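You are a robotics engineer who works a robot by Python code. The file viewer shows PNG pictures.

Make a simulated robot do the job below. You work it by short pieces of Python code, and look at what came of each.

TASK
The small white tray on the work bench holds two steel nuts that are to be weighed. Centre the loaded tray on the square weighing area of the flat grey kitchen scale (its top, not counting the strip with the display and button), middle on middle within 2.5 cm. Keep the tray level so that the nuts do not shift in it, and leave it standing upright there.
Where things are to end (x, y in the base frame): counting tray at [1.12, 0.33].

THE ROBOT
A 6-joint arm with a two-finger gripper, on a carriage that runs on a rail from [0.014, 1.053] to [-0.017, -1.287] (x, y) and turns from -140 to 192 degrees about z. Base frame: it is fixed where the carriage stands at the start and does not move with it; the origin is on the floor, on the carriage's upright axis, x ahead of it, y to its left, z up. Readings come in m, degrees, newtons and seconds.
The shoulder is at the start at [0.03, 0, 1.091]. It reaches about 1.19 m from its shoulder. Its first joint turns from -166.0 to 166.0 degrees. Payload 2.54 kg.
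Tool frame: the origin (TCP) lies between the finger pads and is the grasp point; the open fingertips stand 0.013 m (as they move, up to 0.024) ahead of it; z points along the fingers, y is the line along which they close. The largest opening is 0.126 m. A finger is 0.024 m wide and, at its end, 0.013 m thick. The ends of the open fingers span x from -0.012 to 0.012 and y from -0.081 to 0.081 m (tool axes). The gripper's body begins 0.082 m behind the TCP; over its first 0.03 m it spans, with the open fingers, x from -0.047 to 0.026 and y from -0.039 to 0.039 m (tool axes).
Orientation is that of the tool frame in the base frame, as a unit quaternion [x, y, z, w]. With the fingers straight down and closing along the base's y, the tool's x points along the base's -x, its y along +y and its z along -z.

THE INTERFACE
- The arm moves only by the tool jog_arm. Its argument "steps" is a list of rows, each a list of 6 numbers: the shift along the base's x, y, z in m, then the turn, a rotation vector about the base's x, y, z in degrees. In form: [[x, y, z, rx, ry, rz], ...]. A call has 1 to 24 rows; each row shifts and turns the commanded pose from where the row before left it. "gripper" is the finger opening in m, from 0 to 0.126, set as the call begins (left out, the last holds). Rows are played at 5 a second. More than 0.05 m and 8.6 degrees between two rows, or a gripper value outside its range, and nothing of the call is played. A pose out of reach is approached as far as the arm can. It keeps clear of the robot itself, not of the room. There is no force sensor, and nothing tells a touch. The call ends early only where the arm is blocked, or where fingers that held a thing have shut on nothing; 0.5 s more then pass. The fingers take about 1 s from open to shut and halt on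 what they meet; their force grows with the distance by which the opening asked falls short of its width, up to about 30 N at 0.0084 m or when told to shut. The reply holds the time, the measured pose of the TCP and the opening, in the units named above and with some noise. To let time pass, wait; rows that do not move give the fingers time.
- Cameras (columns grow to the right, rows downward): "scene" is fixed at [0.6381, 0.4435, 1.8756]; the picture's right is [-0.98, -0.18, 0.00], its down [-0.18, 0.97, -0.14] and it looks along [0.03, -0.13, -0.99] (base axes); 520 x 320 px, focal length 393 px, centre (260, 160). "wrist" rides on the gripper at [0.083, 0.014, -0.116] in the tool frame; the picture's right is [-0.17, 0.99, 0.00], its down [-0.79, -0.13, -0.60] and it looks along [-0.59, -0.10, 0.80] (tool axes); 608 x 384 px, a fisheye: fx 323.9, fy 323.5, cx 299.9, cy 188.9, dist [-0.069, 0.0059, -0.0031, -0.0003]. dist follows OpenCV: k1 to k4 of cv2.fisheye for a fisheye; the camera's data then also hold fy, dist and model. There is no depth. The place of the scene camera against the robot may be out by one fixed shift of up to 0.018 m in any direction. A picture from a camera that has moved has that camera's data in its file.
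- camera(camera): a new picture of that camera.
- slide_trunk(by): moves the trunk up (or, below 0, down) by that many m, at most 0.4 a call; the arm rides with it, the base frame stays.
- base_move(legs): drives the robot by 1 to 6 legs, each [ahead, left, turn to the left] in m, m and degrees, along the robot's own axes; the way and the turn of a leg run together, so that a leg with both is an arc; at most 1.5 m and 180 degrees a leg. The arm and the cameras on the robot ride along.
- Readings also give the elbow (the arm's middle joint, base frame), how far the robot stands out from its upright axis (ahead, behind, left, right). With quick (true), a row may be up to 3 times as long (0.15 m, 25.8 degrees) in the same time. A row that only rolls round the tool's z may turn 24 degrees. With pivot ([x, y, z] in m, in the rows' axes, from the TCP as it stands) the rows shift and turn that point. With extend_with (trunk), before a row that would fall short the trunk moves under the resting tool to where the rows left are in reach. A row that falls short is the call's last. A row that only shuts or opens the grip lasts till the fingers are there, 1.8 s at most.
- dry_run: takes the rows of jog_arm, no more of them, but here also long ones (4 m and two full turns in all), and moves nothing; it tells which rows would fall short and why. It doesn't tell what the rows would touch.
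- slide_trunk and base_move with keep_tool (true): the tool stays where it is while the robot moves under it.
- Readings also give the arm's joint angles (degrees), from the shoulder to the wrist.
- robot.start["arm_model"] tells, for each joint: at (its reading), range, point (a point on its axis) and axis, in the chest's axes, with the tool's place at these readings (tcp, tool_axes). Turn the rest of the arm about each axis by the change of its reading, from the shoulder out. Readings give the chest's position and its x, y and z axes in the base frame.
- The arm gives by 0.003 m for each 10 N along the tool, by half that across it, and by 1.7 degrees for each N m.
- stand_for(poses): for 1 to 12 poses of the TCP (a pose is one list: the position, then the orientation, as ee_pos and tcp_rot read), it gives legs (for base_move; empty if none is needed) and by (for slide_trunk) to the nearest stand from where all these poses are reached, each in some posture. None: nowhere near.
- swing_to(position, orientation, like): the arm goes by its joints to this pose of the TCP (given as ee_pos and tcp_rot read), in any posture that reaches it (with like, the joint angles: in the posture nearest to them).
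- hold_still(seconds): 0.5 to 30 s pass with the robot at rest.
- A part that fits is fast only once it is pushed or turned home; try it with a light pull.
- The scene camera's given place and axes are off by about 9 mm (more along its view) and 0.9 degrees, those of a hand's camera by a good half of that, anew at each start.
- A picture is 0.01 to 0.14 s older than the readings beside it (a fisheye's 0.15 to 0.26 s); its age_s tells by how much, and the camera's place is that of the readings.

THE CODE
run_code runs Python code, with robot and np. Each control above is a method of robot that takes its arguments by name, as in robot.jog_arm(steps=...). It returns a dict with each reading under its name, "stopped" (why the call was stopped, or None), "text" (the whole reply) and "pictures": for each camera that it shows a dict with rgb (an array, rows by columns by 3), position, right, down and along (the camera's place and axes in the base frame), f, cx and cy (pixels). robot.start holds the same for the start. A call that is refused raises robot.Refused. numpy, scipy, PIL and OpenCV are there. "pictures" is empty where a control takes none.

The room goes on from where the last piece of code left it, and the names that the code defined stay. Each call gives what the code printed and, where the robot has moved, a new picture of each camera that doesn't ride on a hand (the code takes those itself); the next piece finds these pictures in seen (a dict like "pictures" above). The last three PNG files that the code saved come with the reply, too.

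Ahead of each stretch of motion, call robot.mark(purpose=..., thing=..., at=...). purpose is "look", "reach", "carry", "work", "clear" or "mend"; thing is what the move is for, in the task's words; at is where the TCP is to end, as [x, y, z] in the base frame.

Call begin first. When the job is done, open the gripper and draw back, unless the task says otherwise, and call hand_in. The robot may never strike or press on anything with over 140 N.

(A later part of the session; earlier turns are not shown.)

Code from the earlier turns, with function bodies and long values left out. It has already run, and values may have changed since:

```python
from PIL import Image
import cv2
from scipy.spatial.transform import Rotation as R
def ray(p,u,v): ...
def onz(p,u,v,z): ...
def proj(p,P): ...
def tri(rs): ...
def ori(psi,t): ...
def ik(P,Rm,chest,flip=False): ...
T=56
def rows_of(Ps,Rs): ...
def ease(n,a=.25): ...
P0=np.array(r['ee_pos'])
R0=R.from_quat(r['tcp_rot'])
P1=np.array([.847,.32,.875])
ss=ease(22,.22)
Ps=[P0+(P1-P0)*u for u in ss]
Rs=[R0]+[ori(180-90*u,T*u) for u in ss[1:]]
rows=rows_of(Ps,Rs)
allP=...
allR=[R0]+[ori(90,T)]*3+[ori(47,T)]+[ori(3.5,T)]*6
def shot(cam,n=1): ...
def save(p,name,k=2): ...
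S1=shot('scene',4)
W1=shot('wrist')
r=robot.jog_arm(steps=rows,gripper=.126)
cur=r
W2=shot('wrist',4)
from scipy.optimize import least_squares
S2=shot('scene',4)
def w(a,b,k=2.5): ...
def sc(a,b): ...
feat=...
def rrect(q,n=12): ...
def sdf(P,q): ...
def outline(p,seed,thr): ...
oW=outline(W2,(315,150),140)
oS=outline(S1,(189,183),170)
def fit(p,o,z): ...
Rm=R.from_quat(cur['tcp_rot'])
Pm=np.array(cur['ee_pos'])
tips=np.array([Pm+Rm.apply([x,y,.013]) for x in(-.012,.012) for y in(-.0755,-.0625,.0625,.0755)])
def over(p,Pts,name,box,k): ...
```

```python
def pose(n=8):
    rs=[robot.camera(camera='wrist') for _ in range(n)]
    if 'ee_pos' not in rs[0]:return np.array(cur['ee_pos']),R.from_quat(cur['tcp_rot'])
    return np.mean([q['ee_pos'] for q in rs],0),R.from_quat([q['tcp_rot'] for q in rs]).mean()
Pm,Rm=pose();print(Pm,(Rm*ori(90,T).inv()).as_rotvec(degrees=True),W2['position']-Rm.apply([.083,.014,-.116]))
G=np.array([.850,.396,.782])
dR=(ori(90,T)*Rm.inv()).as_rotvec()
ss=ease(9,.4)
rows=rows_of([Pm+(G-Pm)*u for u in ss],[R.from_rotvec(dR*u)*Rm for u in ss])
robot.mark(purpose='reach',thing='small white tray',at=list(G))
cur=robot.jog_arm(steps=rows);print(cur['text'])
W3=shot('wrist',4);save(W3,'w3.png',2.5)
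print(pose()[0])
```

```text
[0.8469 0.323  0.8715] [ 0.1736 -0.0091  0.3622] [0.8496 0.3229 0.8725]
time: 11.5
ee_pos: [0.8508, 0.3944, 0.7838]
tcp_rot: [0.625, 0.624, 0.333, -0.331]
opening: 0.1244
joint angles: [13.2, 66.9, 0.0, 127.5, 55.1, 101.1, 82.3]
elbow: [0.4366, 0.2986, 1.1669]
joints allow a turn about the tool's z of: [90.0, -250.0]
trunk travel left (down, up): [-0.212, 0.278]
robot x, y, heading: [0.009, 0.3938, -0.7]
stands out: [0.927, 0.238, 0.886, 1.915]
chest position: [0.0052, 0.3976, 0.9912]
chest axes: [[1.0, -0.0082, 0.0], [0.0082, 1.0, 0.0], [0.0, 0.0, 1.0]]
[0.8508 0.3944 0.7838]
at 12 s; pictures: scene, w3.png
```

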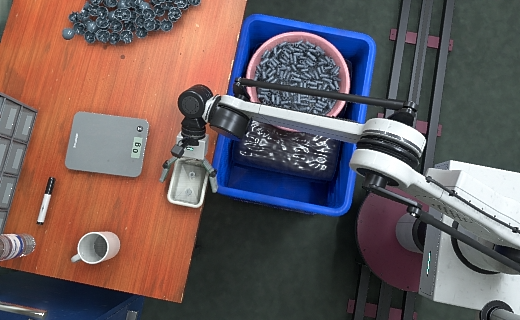

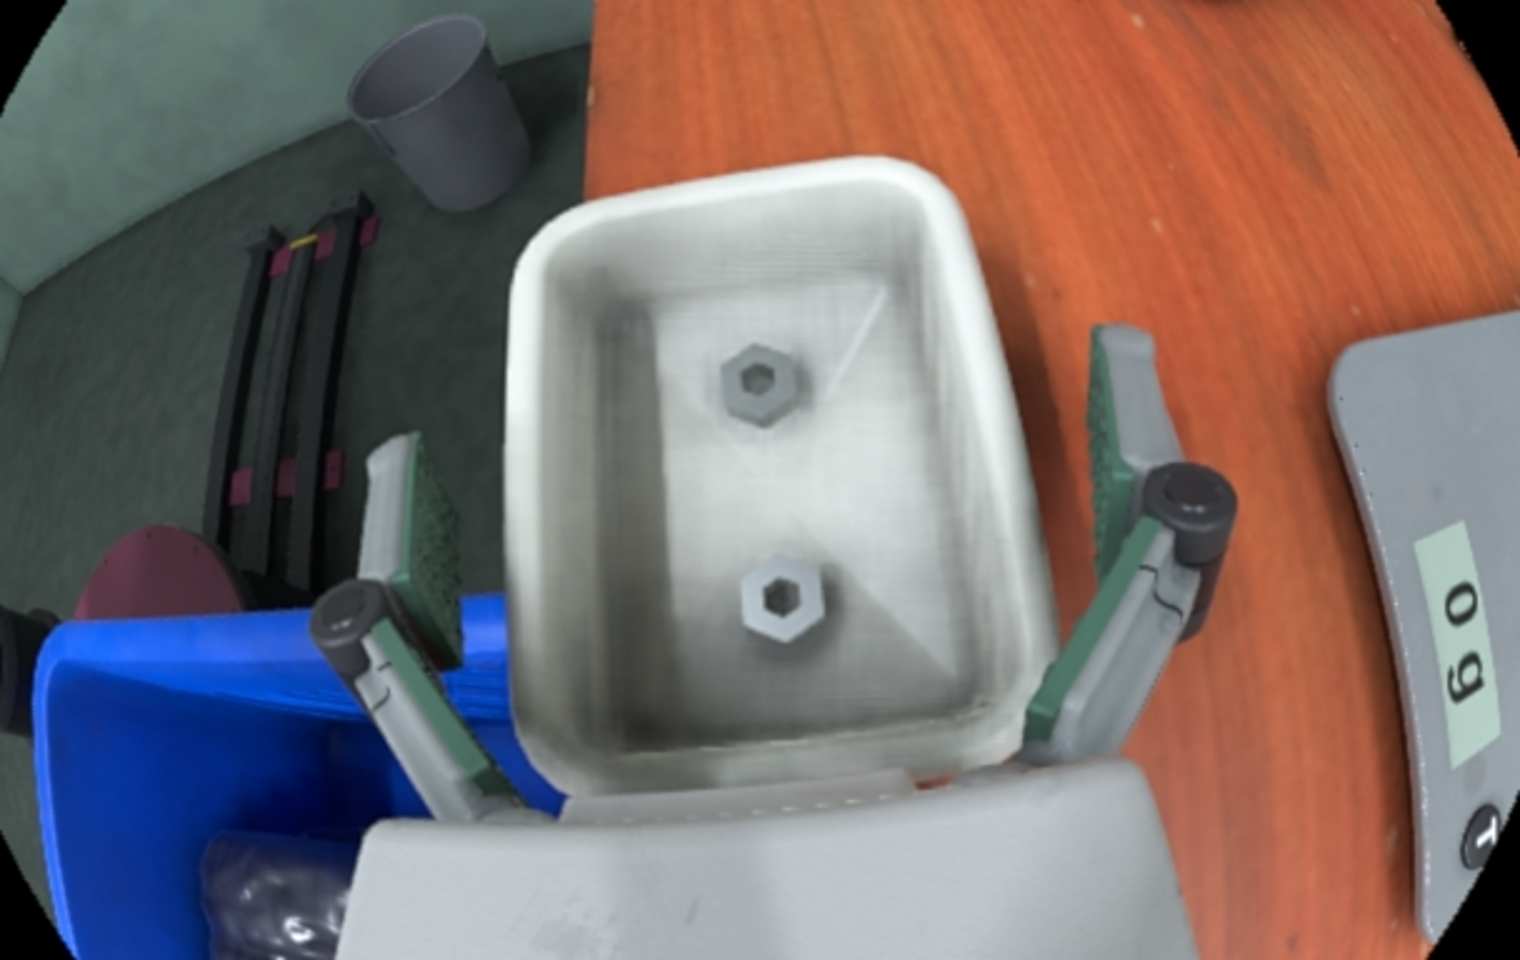

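```python
f2={'nutfar':((779,312),(758,377)),'nutnear':((794,438),(781,597)),'button':((1321,640),(1483,838)),'d1':((1231,418),(1413,542)),'d2':((1279,407),(1465,519)),'d3':((1329,563),(1502,732)),'d4':((1281,581),(1452,769)),'zero':((1277,464),(1460,603)),'spot':((1254,386),(1437,491)),'dot':((1188,369),(1341,398)),'tspeck':((1050,215),(1156,226)),'tspeck2':((1056,66),(1137,20)),'tspeck3':((1204,270),(1355,309)),'tspeck4':((1295,742),(1392,834))}
for k,(a,b) in f2.items():
    P,e=tri([ray(W2,*w(*a)),ray(W3,*w(*b))]);print(k,P,round(e[0],4))
# rim outline in W3 by whiteness
g=cv2.resize(W3['rgb'].min(2),None,fx=6,fy=6,interpolation=cv2.INTER_CUBIC);g[int(560/2.5*6):]=0
cs,_=cv2.findContours((g>115).astype(np.uint8),cv2.RETR_EXTERNAL,cv2.CHAIN_APPROX_NONE)
c=[c for c in cs if cv2.pointPolygonTest(c,(330*6,180*6),False)>0][0];o3=(c[::6,0]+.5)/6-.5;o3=o3[o3[:,1]<200]
P=np.array([onz(W3,*u,.784) for u in o3]);o3=o3[np.abs(sdf(P,[.852,.397,.098,.129,.02,0]))<.004]
for z in(.775,.78,.785,.79,.795):print(z,'W2',*fit(W2,oW,z),'\n     W3',*fit(W3,o3,z))
print(W2['position'],W3['position'])
S3=shot('scene',4);over(S3,np.array([cur['ee_pos']]),'a.png',(130,100,250,220),8)
```

```text
nutfar [0.8513 0.4298 0.7456] 0.0005
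nutnear [0.8515 0.3762 0.7507] 0.0005
button [1.029  0.2746 0.7595] 0.0
d1 [1.0126 0.3611 0.7555] 0.0001
d2 [1.0357 0.3623 0.7577] 0.0002
d3 [1.0415 0.3011 0.7567] 0.0001
d4 [1.0174 0.299  0.7557] 0.0001
zero [1.0282 0.3413 0.7554] 0.0
spot [1.0275 0.3722 0.7561] 0.0001
dot [1.0235 0.4059 0.7202] 0.008
tspeck [0.9724 0.4708 0.7328] 0.0002
tspeck2 [1.0074 0.568  0.734 ] 0.0005
tspeck3 [1.0364 0.4364 0.7358] 0.0002
tspeck4 [1.1316 0.2232 0.5707] 0.0076
0.775 W2 [ 0.8516  0.4021  0.1021  0.1341  0.0213 -0.0541] 0.0001464661695366393 
     W3 [0.8508 0.3558 0.1026 0.2266 0.0209 0.0629] 0.00017259215242723105
0.78 W2 [ 0.8519  0.3993  0.0999  0.1312  0.0208 -0.0541] 0.0001432957949759301 
     W3 [0.8514 0.2987 0.099  0.3321 0.0202 0.062 ] 0.00016651234907513193
0.785 W2 [ 0.8521  0.3965  0.0977  0.1283  0.0204 -0.0541] 0.00014012543116606079 
     W3 [0.8518 0.3476 0.0954 0.2257 0.0195 0.0612] 0.00016043420268790695
0.79 W2 [ 0.8524  0.3937  0.0955  0.1254  0.0199 -0.054 ] 0.00013695507763635995 
     W3 [0.8523 0.3433 0.0918 0.2256 0.0187 0.0604] 0.0001543575946772359
0.795 W2 [ 0.8527  0.3909  0.0933  0.1225  0.0195 -0.054 ] 0.00013378473376922506 
     W3 [0.8528 0.2927 0.0882 0.3181 0.018  0.0596] 0.00014828240939840048
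[0.8639 0.2728 1.006 ] [0.8646 0.3454 0.9172]
at 12 s; pictures: a.png
```

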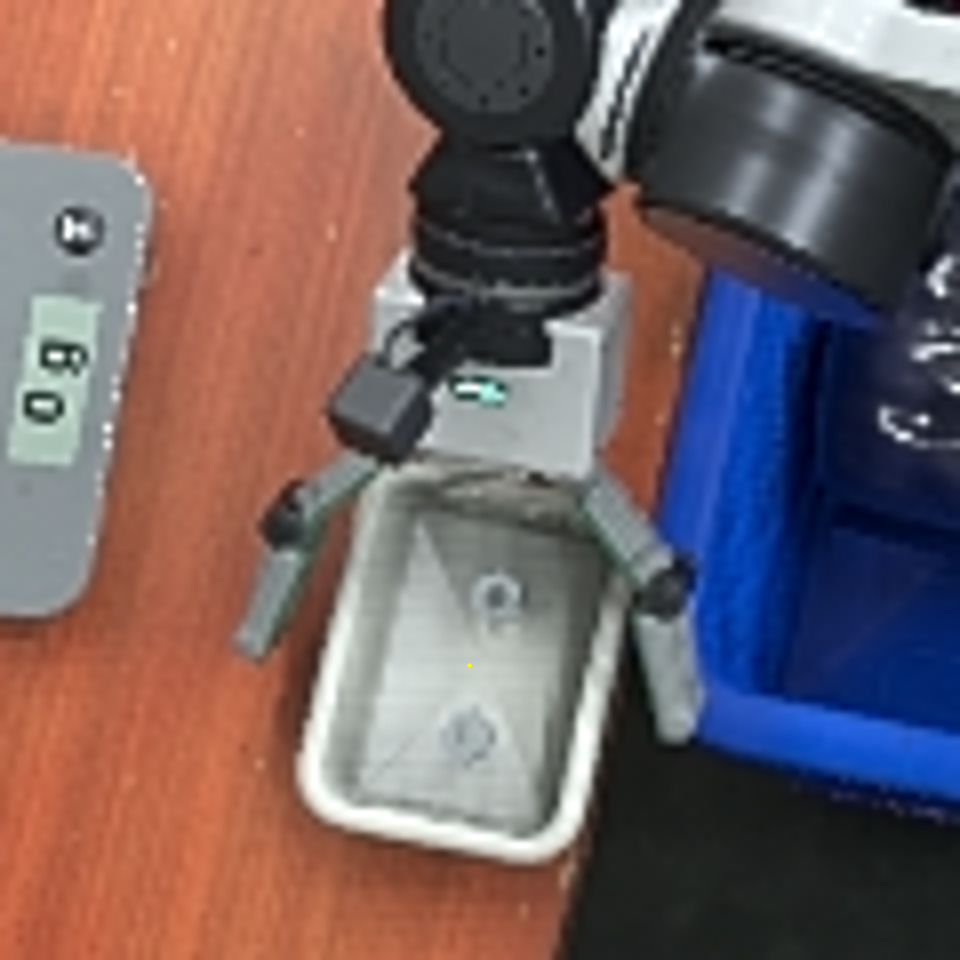

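```python
robot.mark(purpose='reach',thing='small white tray',at=[.850,.399,.776])
d=np.array([-.0005,.0045,-.0075])
cur=robot.jog_arm(steps=[[*(d*f),0,0,0] for f in(.5,.5)],gripper=.110);print(cur['ee_pos'],cur['opening'])
W4=shot('wrist',4);save(W4,'w4.png',2.5)
cur=robot.jog_arm(steps=[[0]*6],gripper=.091);print(cur['text'])
W5=shot('wrist',4);save(W5,'w5.png',2.5)
```

```text
[0.8494, 0.3992, 0.7774] 0.1117
time: 13.0
ee_pos: [0.8498, 0.3987, 0.776]
tcp_rot: [0.625, 0.624, 0.333, -0.329]
opening: 0.1127
joint angles: [12.9, 67.3, 0.0, 128.1, 55.1, 100.8, 82.3]
elbow: [0.4349, 0.3033, 1.1643]
joints allow a turn about the tool's z of: [90.0, -250.0]
trunk travel left (down, up): [-0.212, 0.278]
robot x, y, heading: [0.009, 0.3938, -0.7]
stands out: [0.917, 0.237, 0.886, 1.915]
chest position: [0.005, 0.3977, 0.9912]
chest axes: [[1.0, -0.0081, 0.0002], [0.0081, 1.0, 0.0], [-0.0002, 0.0, 1.0]]
at 13 s; pictures: scene, w4.png, w5.png
```

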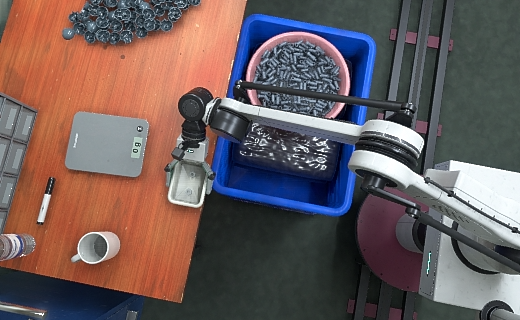

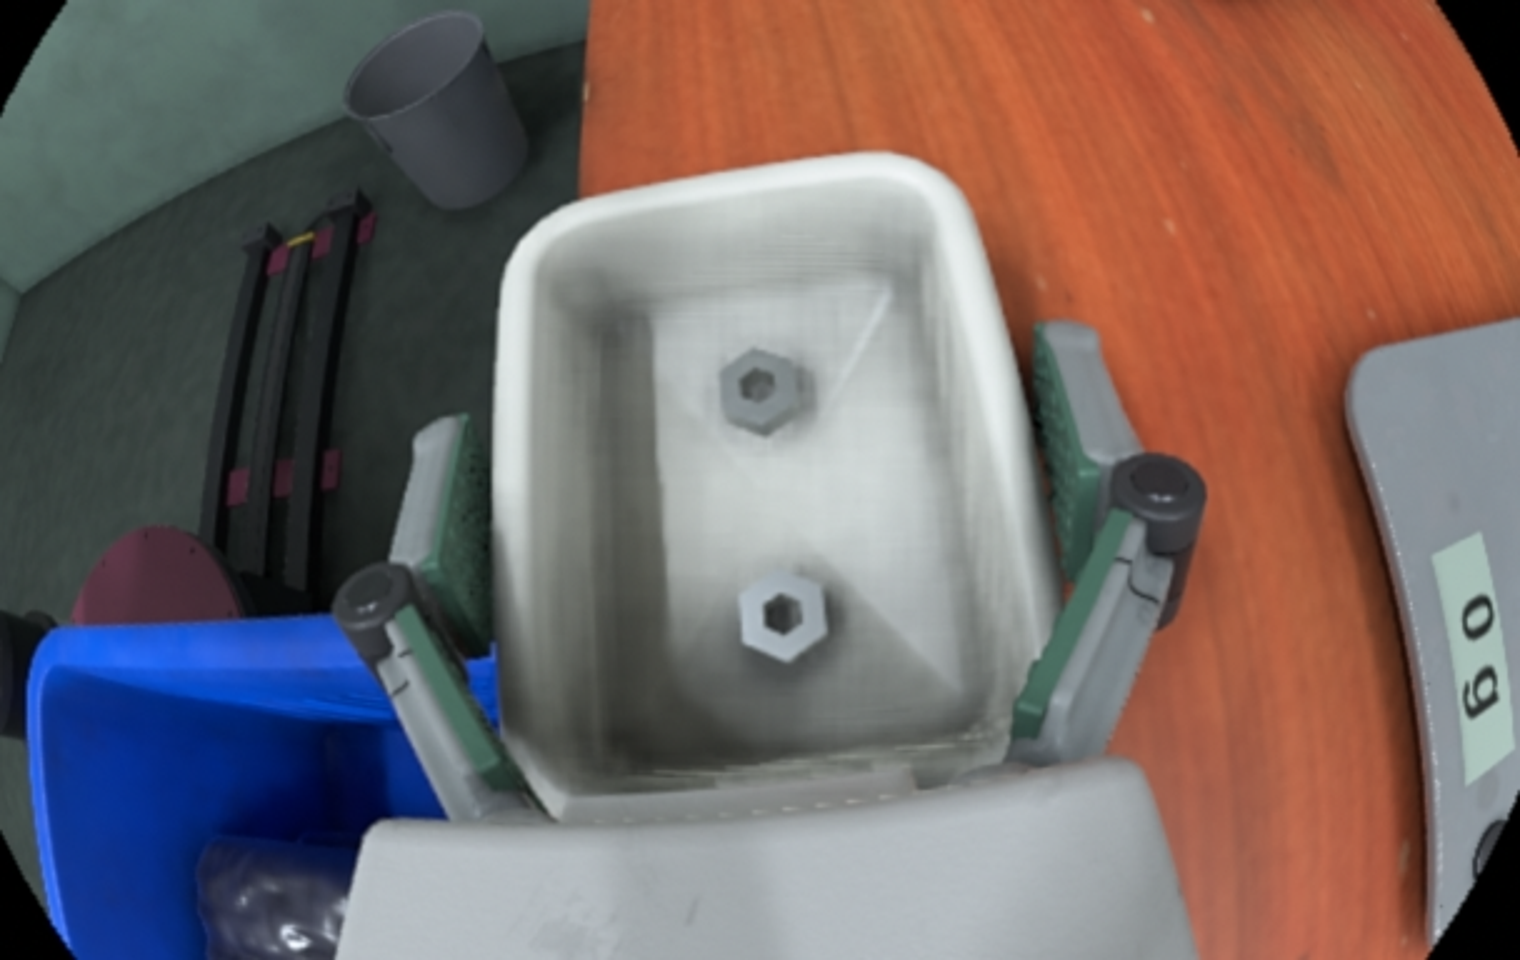

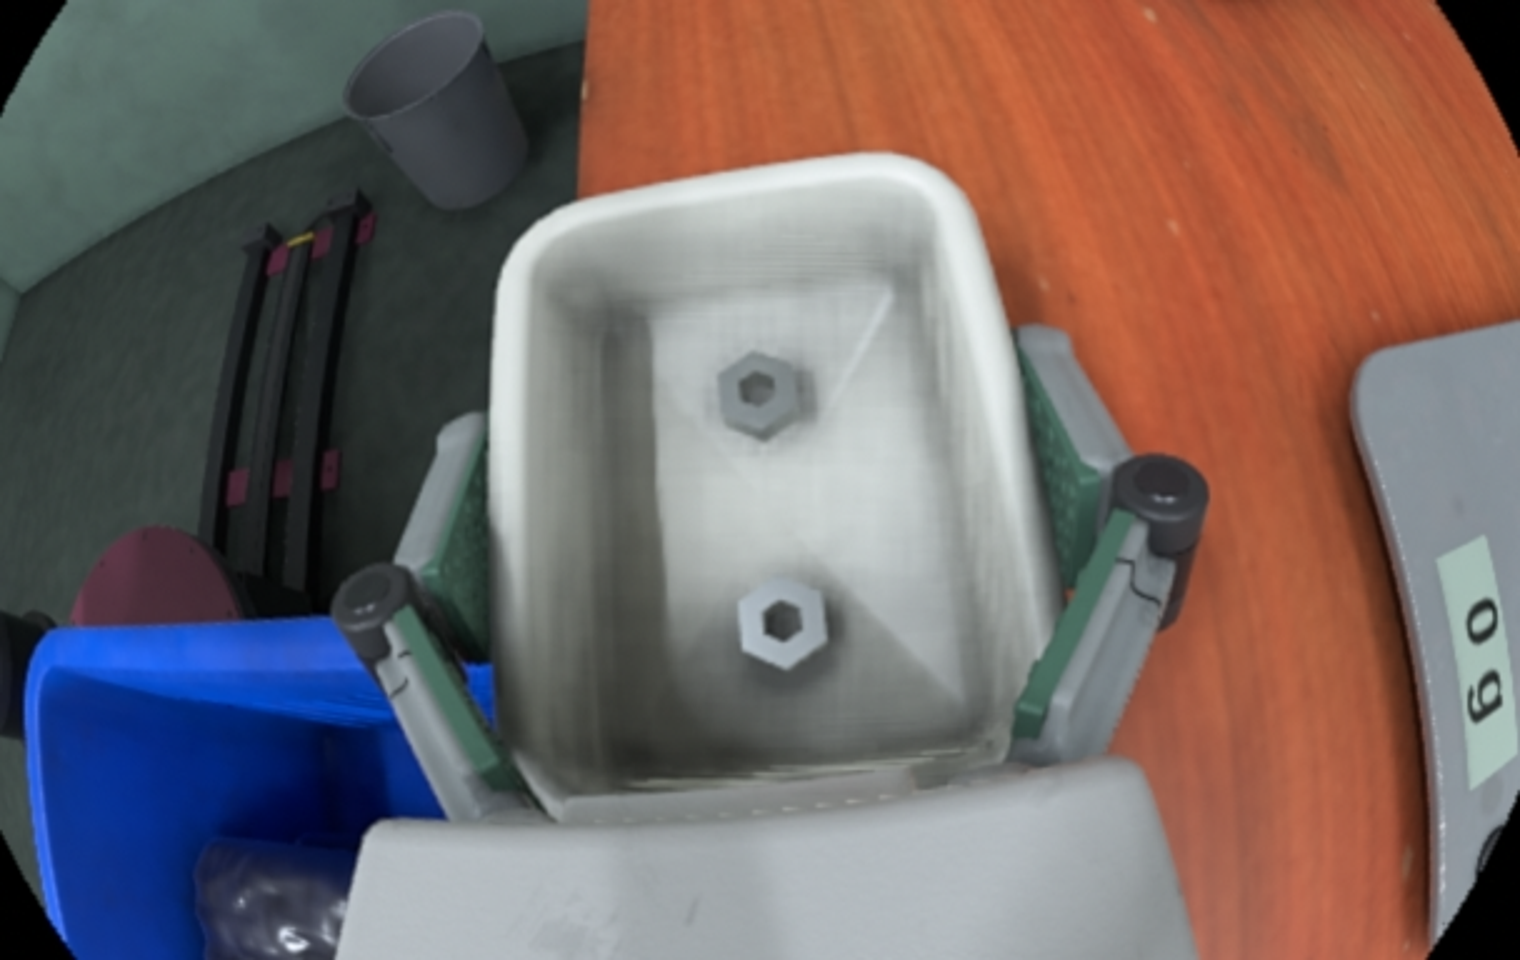

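```python
q=robot.camera(camera='wrist');print({k:v for k,v in q.items() if k!='pictures'})
W6=shot('wrist',6);S4=shot('scene',6)
def crop(p,box,k):return Image.fromarray(p['rgb']).crop(box).resize(((box[2]-box[0])*k,(box[3]-box[1])*k),Image.BICUBIC)
a=crop(W6,(125,130,245,340),5);b=crop(W6,(380,110,500,320),5)
Image.fromarray(np.hstack([np.array(a),np.array(b)])).save('a.png')
crop(S4,(140,110,240,220),9).save('b.png')
print(np.abs(W6['rgb'].astype(int)-W5['rgb']).mean())
print(W5['position'],W6['position'])
```

```text
{'stopped': None, 'text': 'taken', 'taken': ''}
2.131801672149123
[0.8654 0.3514 0.91  ] [0.8654 0.3514 0.91  ]
at 13 s; pictures: a.png, b.png
```

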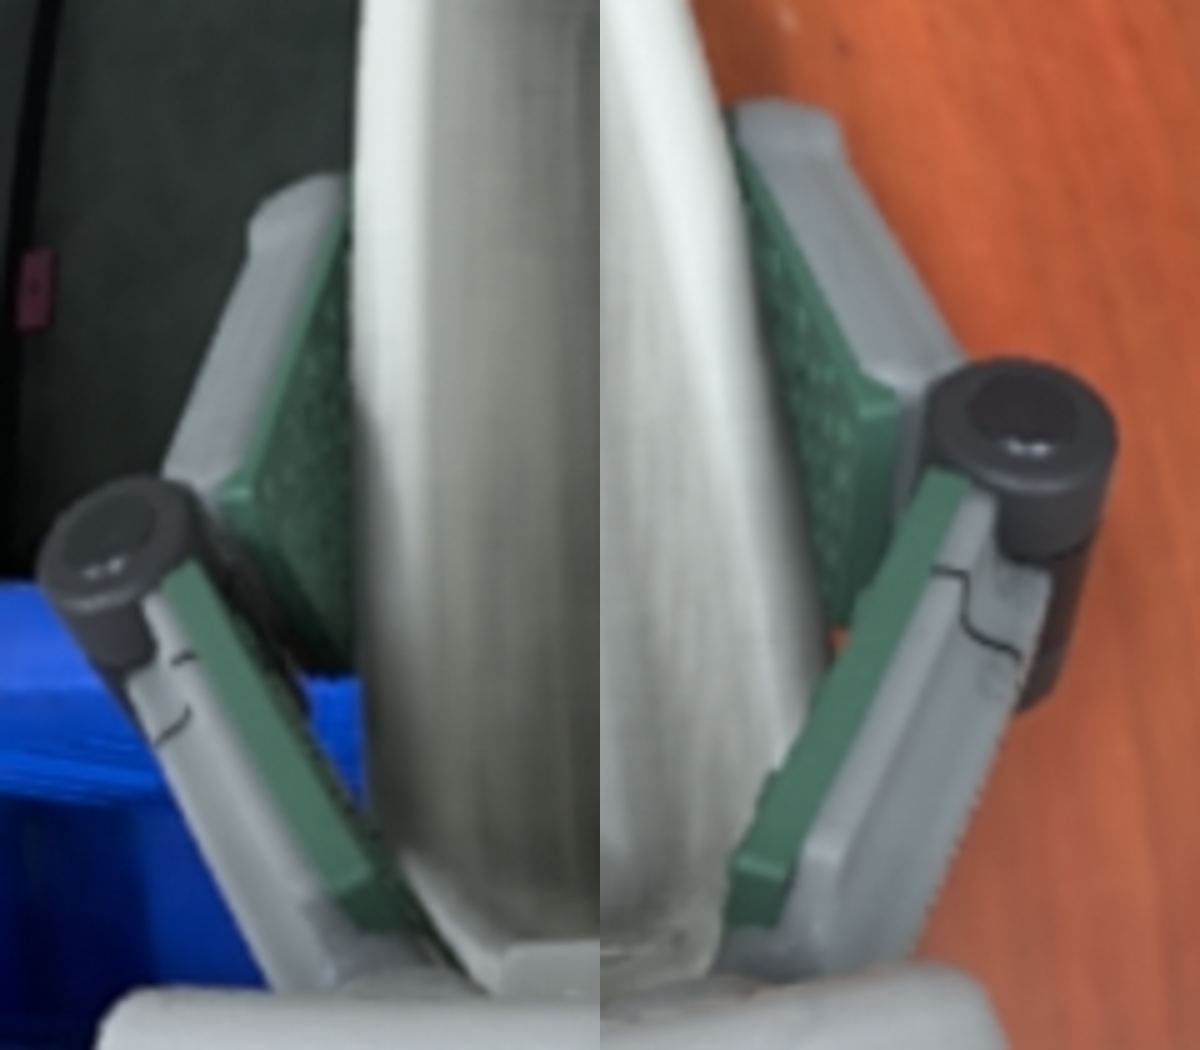

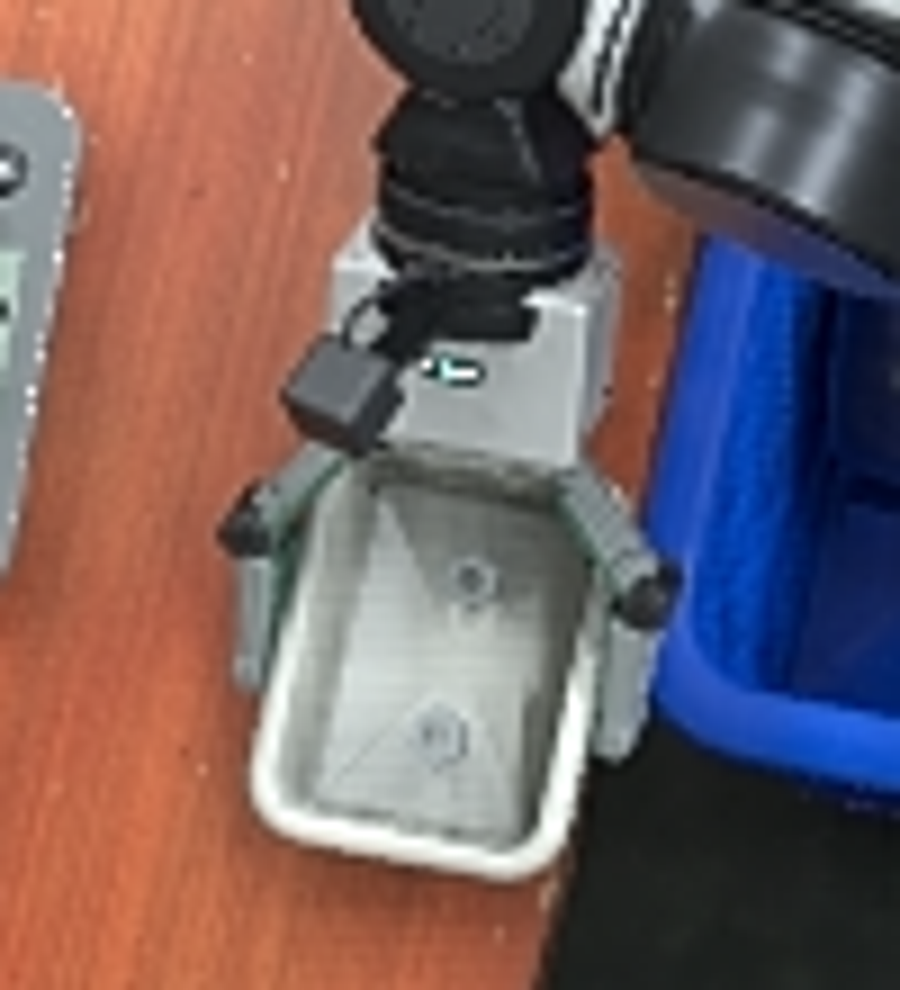

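```python
Gm=np.array(cur['ee_pos']);RG=R.from_quat(cur['tcp_rot'])
robot.mark(purpose='carry',thing='small white tray',at=[1.127,.33,.797])
cur=robot.jog_arm(steps=[[0,0,z,0,0,0] for z in(.002,.004,.004,.002)]);print(cur['ee_pos'],cur['tcp_rot'],cur['opening'],cur['stopped'])
W7=shot('wrist',4);save(W7,'w7.png',2.5)
```

```text
[0.8502, 0.3994, 0.7881] [0.624, 0.624, 0.332, -0.333] 0.1127 None
at 14 s; pictures: scene, w7.png
```

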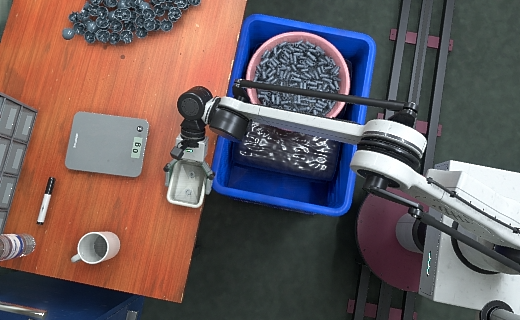

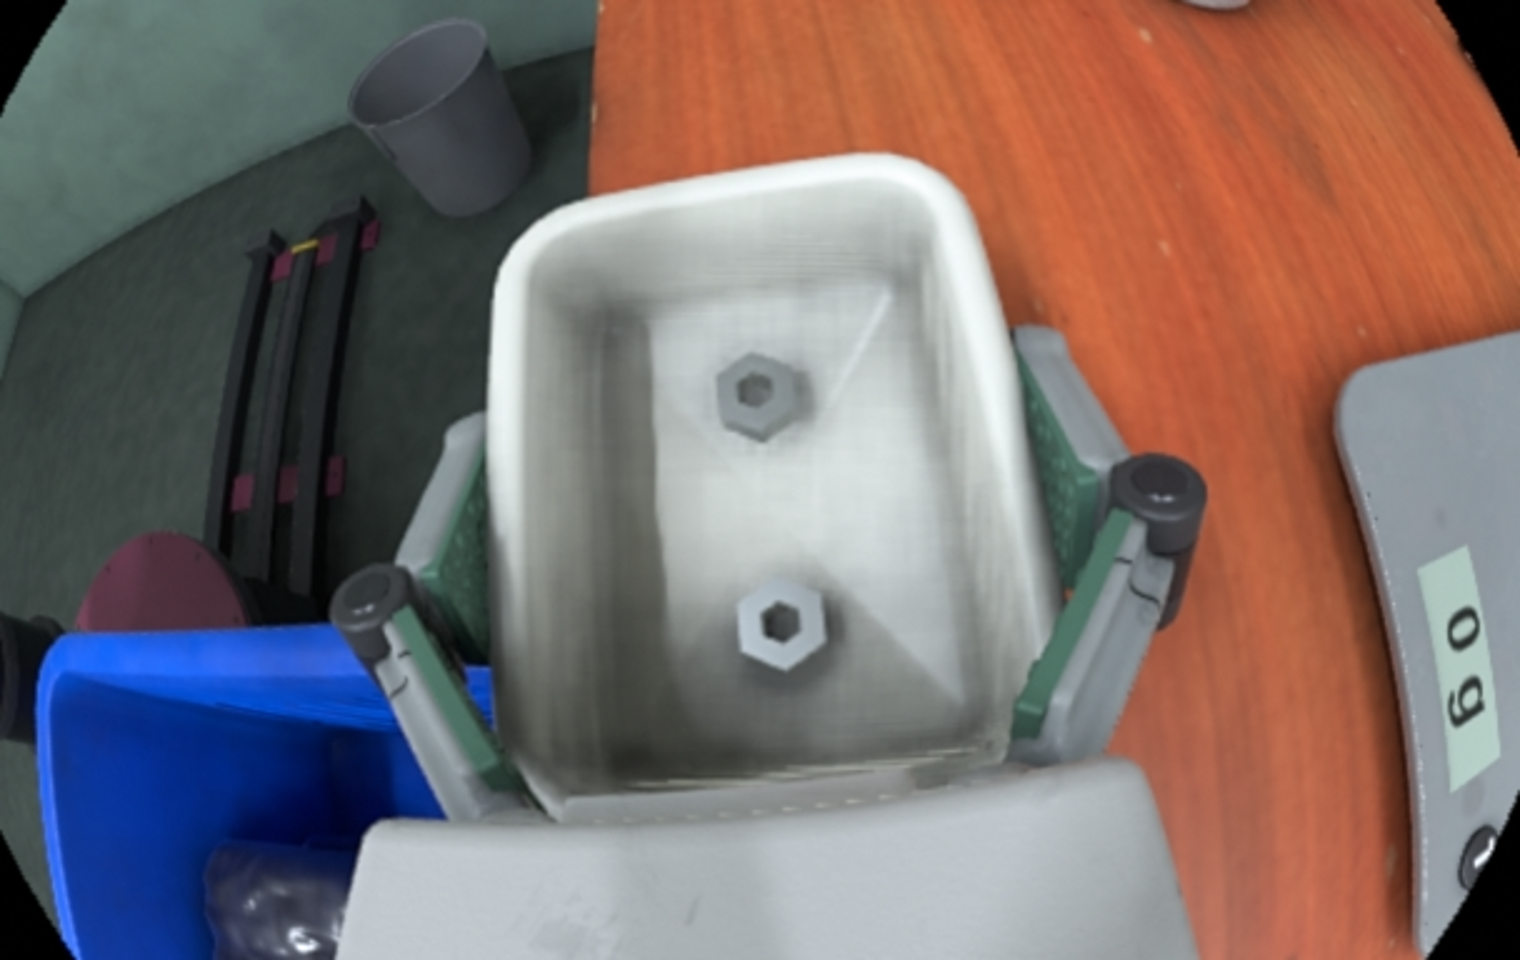

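```python
P0=np.array(cur['ee_pos']);H=np.array([1.126,.332,.818])
n=24;ss=ease(n,.35);tt=np.linspace(0,1,n+1)
sm=lambda u:(lambda v:v*v*(3-2*v))(np.clip(u,0,1))
Ps=[np.array([*(P0+(H-P0)*u)[:2],P0[2]+(.84-P0[2])*sm(t/.35)+(H[2]-.84)*sm((t-.65)/.35)]) for u,t in zip(ss,tt)]
Rs=[ori(90-86.5*u,T) for u in ss]
rows=rows_of(Ps,Rs)
dr=robot.dry_run(steps=rows)['text'];print(dr,max(abs(q[5]) for q in rows))
if 'every row is in reach' in dr:
    robot.mark(purpose='carry',thing='small white tray',at=[1.126,.332,.797])
    cur=robot.jog_arm(steps=rows);print(cur['text'])
    W8=shot('wrist',4);save(W8,'w8.png',2.5);S5=shot('scene',4);crop(S5,(50,90,200,200),8).save('a.png')
```

```text
every row is in reach 5.544871794871804
time: 19.4
ee_pos: [1.1246, 0.3311, 0.8169]
tcp_rot: [0.882, 0.027, 0.471, -0.014]
opening: 0.1127
joint angles: [4.4, 72.3, 0.0, 115.7, 12.2, 34.6, 165.2]
elbow: [0.4577, 0.3615, 1.126]
joints allow a turn about the tool's z of: [0.0, -330.0]
trunk travel left (down, up): [-0.212, 0.278]
robot x, y, heading: [0.009, 0.3938, -0.7]
stands out: [1.145, 0.238, 0.886, 1.915]
chest position: [0.0053, 0.3976, 0.9912]
chest axes: [[1.0, -0.0082, -0.0001], [0.0082, 1.0, 0.0], [0.0001, 0.0, 1.0]]
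at 19 s; pictures: scene, w8.png, a.png
```

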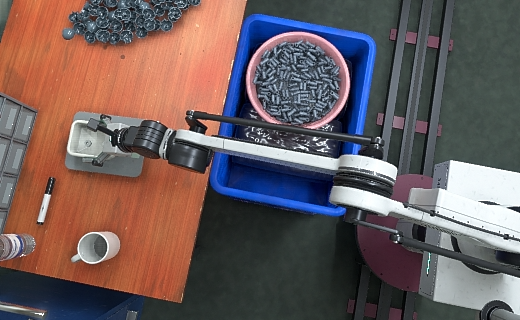

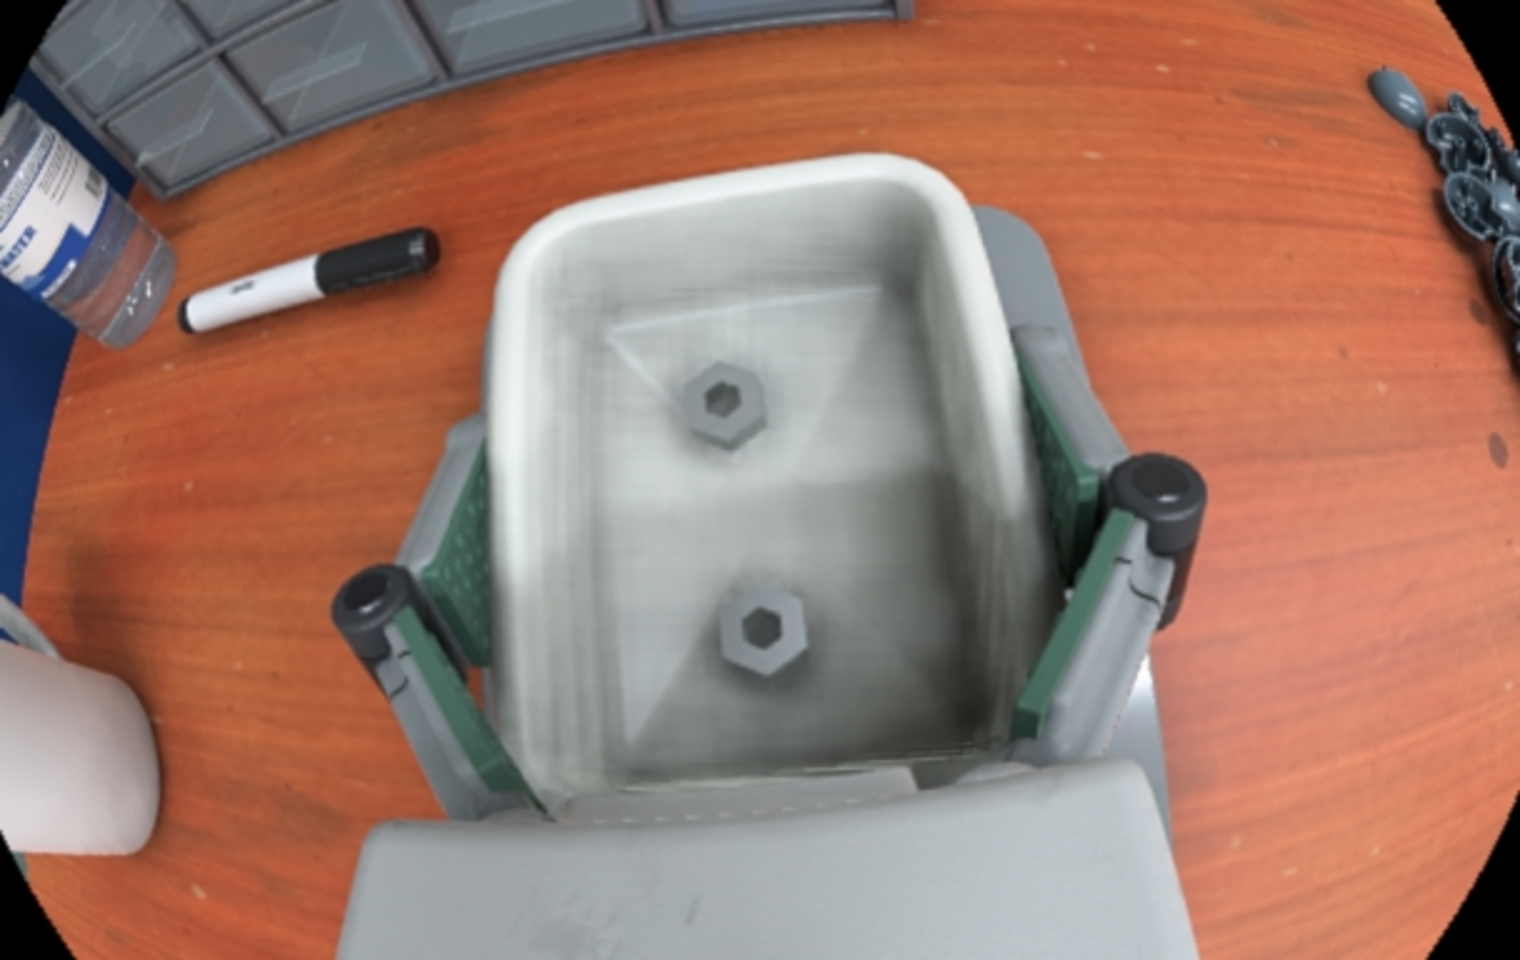

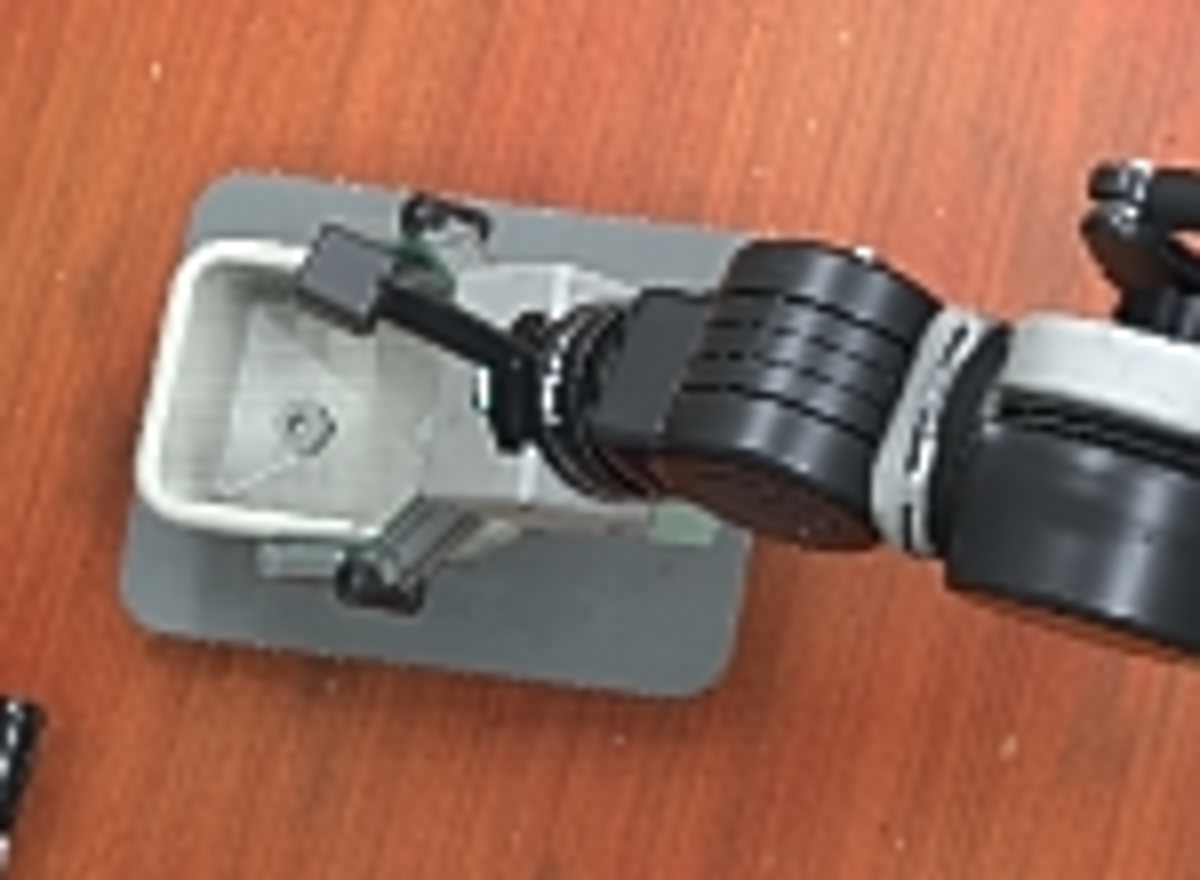

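```python
W9=shot('wrist',2)
Rn=R.from_quat(cur['tcp_rot']);print('tray up',(Rn*RG.inv()).apply([0,0,1]))
a=crop(W7,(180,50,440,330),3);b=crop(W9,(180,50,440,330),3)
Image.fromarray(np.hstack([np.array(a),np.array(b)])).save('a.png')
for nm,a,b in(('far',(755,390),(722,399)),('near',(780,622),(762,628))):print(nm,onz(W5,*w(*b),.748)-onz(W5,*w(*a),.748))
for z in(.75,.756,.765):print(z,[onz(W8,*w(*u),z) for u in((980,206),(1060,290),(1165,780),(484,360))])
print('marker',tri([ray(W8,*w(322,275)),ray(W2,*w(1428,143))]))
print('tray centre scene',onz(S5,*sc(152,375),.819))
```

```text
tray up [-0.006 -0.004  1.   ]
far [-0.0075 -0.001   0.    ]
near [-0.0038 -0.0008  0.    ]
0.75 [array([1.2307, 0.2662, 0.75  ]), array([1.1982, 0.2472, 0.75  ]), array([1.0567, 0.237 , 0.75  ]), array([1.1922, 0.4233, 0.75  ])]
0.756 [array([1.2261, 0.2676, 0.756 ]), array([1.1945, 0.2492, 0.756 ]), array([1.0573, 0.2393, 0.756 ]), array([1.1887, 0.4201, 0.756 ])]
0.765 [array([1.2192, 0.2698, 0.765 ]), array([1.1891, 0.2523, 0.765 ]), array([1.0582, 0.2428, 0.765 ]), array([1.1836, 0.4152, 0.765 ])]
marker (array([1.2452, 0.5104, 0.7482]), [np.float64(0.004138626377914394), np.float64(0.004138626377914741)])
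tray centre scene [1.1926 0.3324 0.819 ]
at 19 s; pictures: a.png
```

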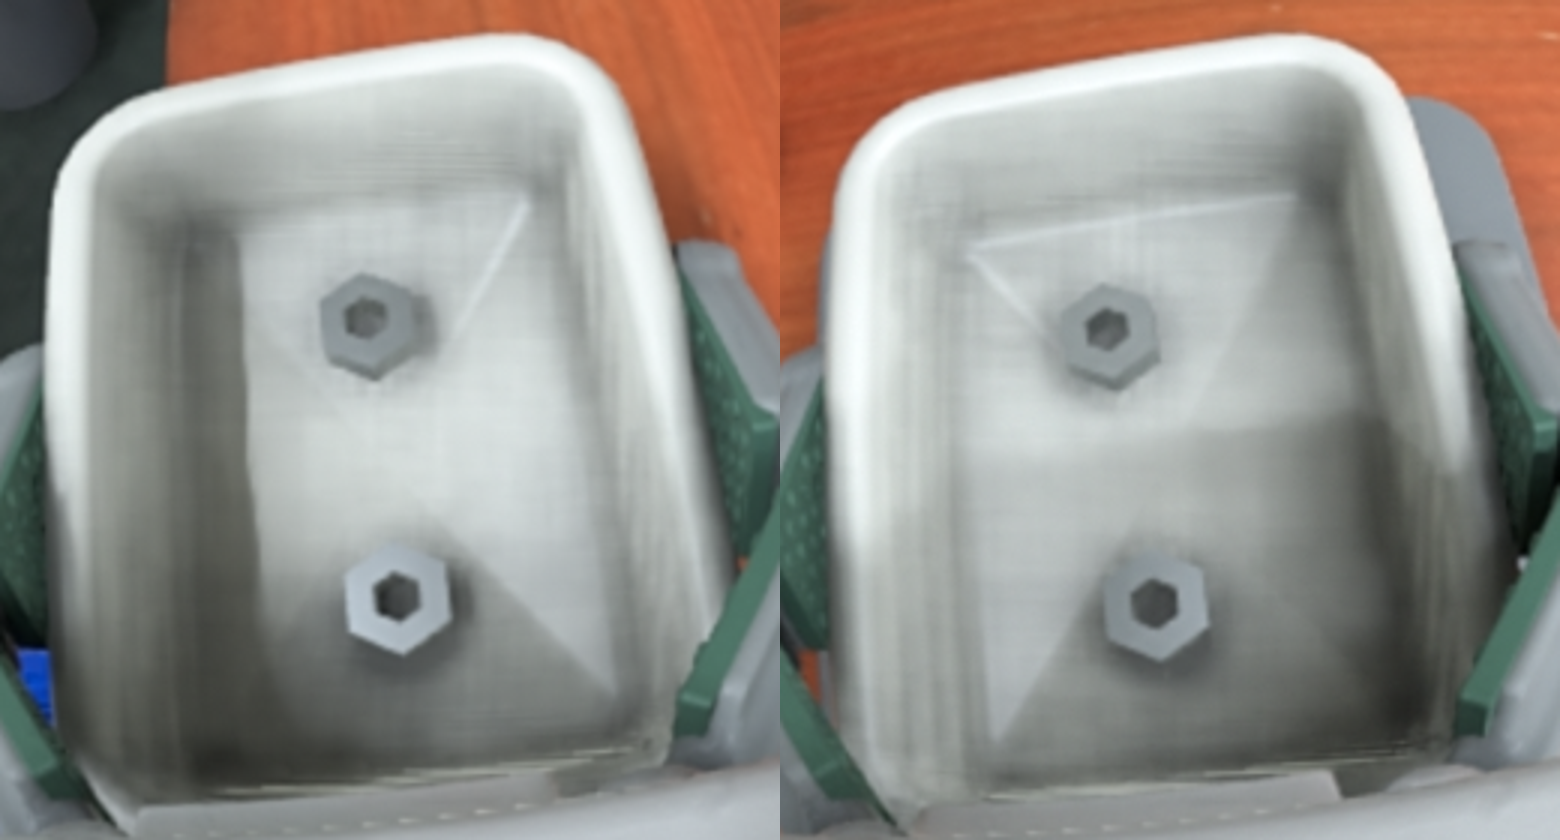

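```python
P0=np.array(cur['ee_pos']);D=np.array([1.127,.331,.7955])
ss=ease(10,.45)
robot.mark(purpose='carry',thing='small white tray',at=list(D))
cur=robot.jog_arm(steps=[[*((D-P0)*f),0,0,0] for f in np.diff(ss)]);print(cur['text'])
import time;time.sleep(.3)
W10=shot('wrist',4);save(W10,'w10.png',2.5);S6=shot('scene',4);crop(S6,(50,90,200,200),8).save('a.png')
def shift(A,B,box):
    f=lambda p:cv2.resize(cv2.cvtColor(p['rgb'],cv2.COLOR_RGB2GRAY),None,fx=5,fy=5,interpolation=cv2.INTER_CUBIC)
    a,b=f(A),f(B);x0,y0,x1,y1=[5*v for v in box];m=50
    r=cv2.matchTemplate(b[y0-m:y1+m,x0-m:x1+m],a[y0:y1,x0:x1],cv2.TM_CCOEFF_NORMED);_,v,_,l=cv2.minMaxLoc(r);return (np.array(l)-m)/5,round(v,2)
for nm,b in(('far',(270,142,310,182)),('near',(284,230,326,274)),('cornerL',(195,75,235,115)),('cornerR',(335,56,380,80))):print(nm,shift(W9,W10,b))
```

```text
time: 21.6
ee_pos: [1.1288, 0.3302, 0.7965]
tcp_rot: [0.882, 0.027, 0.471, -0.014]
opening: 0.1127
joint angles: [4.5, 74.5, 0.0, 116.4, 12.3, 34.7, 165.1]
elbow: [0.4649, 0.3615, 1.1109]
joints allow a turn about the tool's z of: [0.0, -330.0]
trunk travel left (down, up): [-0.212, 0.278]
robot x, y, heading: [0.009, 0.3938, -0.7]
stands out: [1.148, 0.238, 0.886, 1.915]
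chest position: [0.0053, 0.3976, 0.9912]
chest axes: [[1.0, -0.0082, -0.0001], [0.0082, 1.0, 0.0], [0.0001, 0.0, 1.0]]
far (array([0., 0.]), 1.0)
near (array([0., 0.]), 1.0)
cornerL (array([0., 0.]), 1.0)
cornerR (array([0.2, 0. ]), 1.0)
at 22 s; pictures: scene, w10.png, a.png
```

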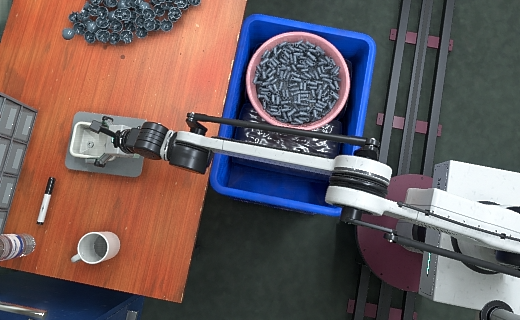

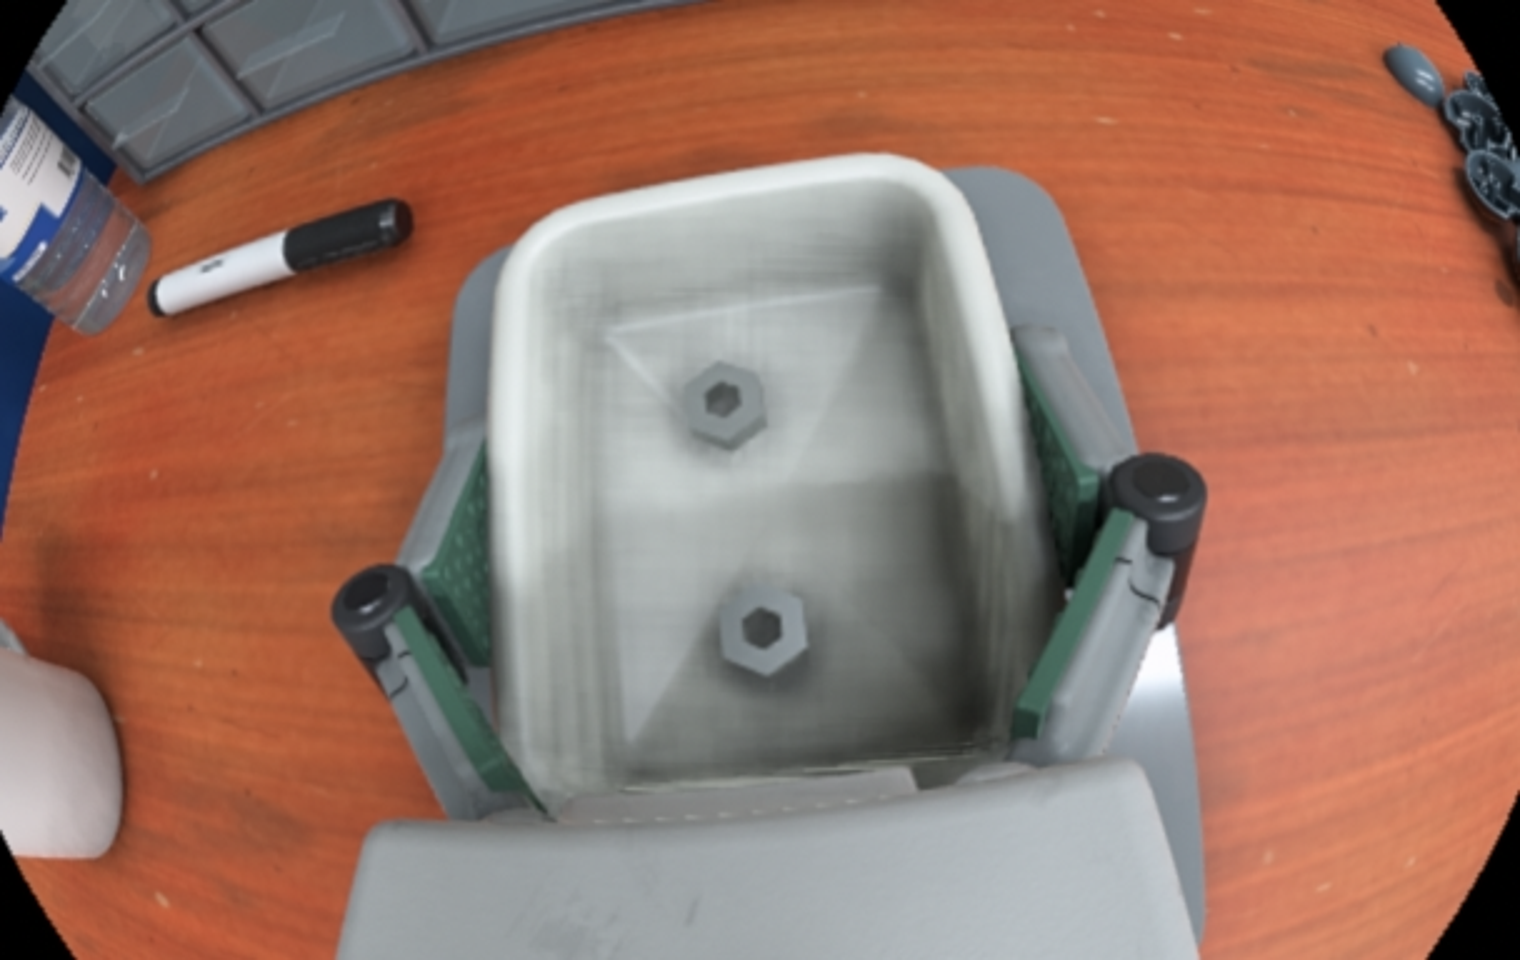

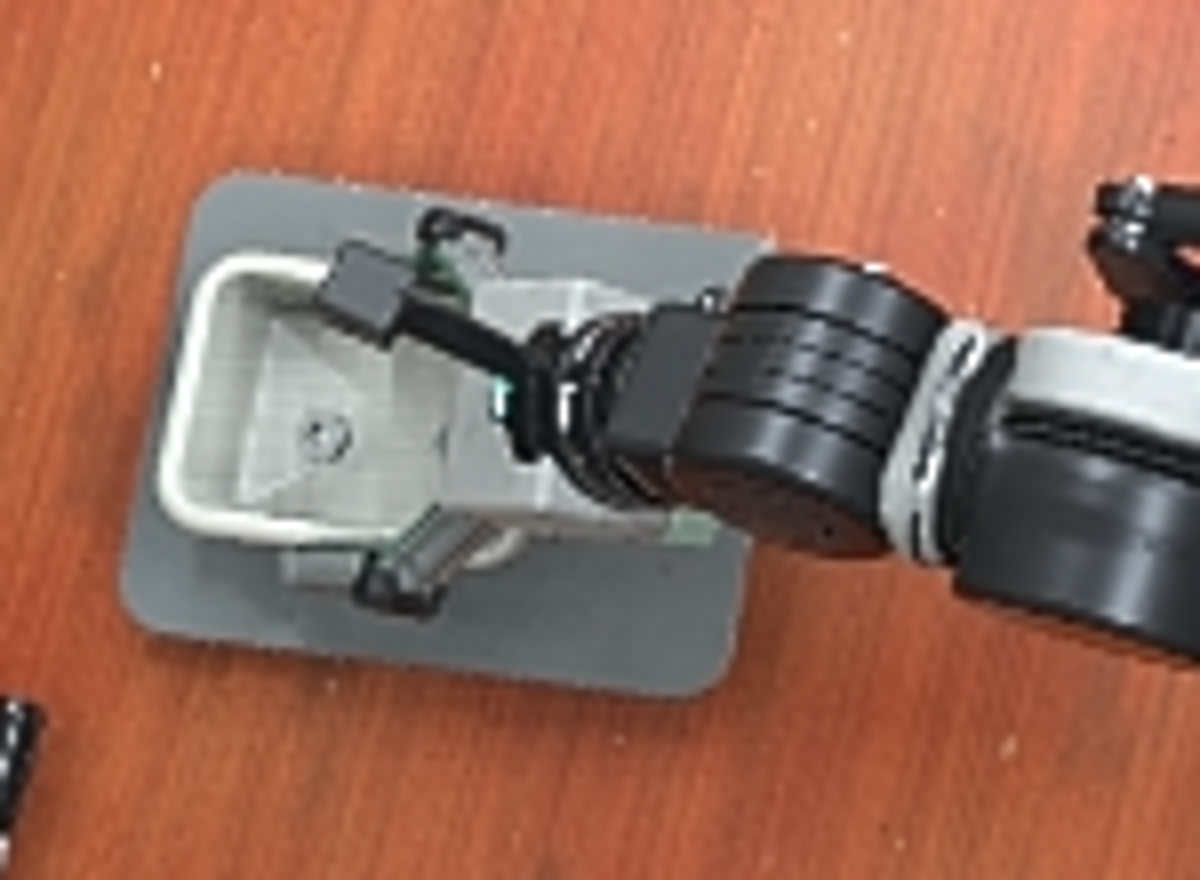

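```python
robot.mark(purpose='carry',thing='small white tray',at=[1.128,.33,.793])
cur=robot.jog_arm(steps=[[0,0,-.001,0,0,0]]*3);print(cur['ee_pos'],cur['tcp_rot'],cur['opening'],cur['joint angles'],cur['stopped'])
time.sleep(.3)
W11=shot('wrist',4)
def check(A,B):
    for nm,b in(('far',(270,142,310,182)),('near',(284,230,326,274)),('cornerL',(200,80,235,115)),('cornerR',(335,56,376,80)),('marker',(105,75,170,115)),('scaleR',(392,62,432,95)),('scaleL',(175,105,196,140))):print(nm,shift(A,B,b))
check(W10,W11)
for nm,u,z in(('marker',(137,95),.745),('scaleR',(412,75),.757),('scaleL',(185,118),.757)):
    P=onz(W10,*u,z);print('free 3 mm gives',nm,proj(W10,P+[0,0,.003])-u)
```

```text
[1.1271, 0.3322, 0.794] [0.883, 0.027, 0.469, -0.012] 0.1127 [4.4, 74.8, 0.0, 116.2, 11.9, 35.0, 165.3] None
far (array([0., 0.]), 1.0)
near (array([0., 0.]), 1.0)
cornerL (array([0., 0.]), 1.0)
cornerR (array([0., 0.]), 1.0)
marker (array([-1.8, -1.6]), 1.0)
scaleR (array([ 0.6, -1.4]), 0.98)
scaleL (array([-1.6, -1.2]), 0.99)
free 3 mm gives marker [[-1.6063 -1.7599]]
free 3 mm gives scaleR [[ 0.5899 -2.6552]]
free 3 mm gives scaleL [[-1.7349 -2.0975]]
at 22 s; pictures: scene
```

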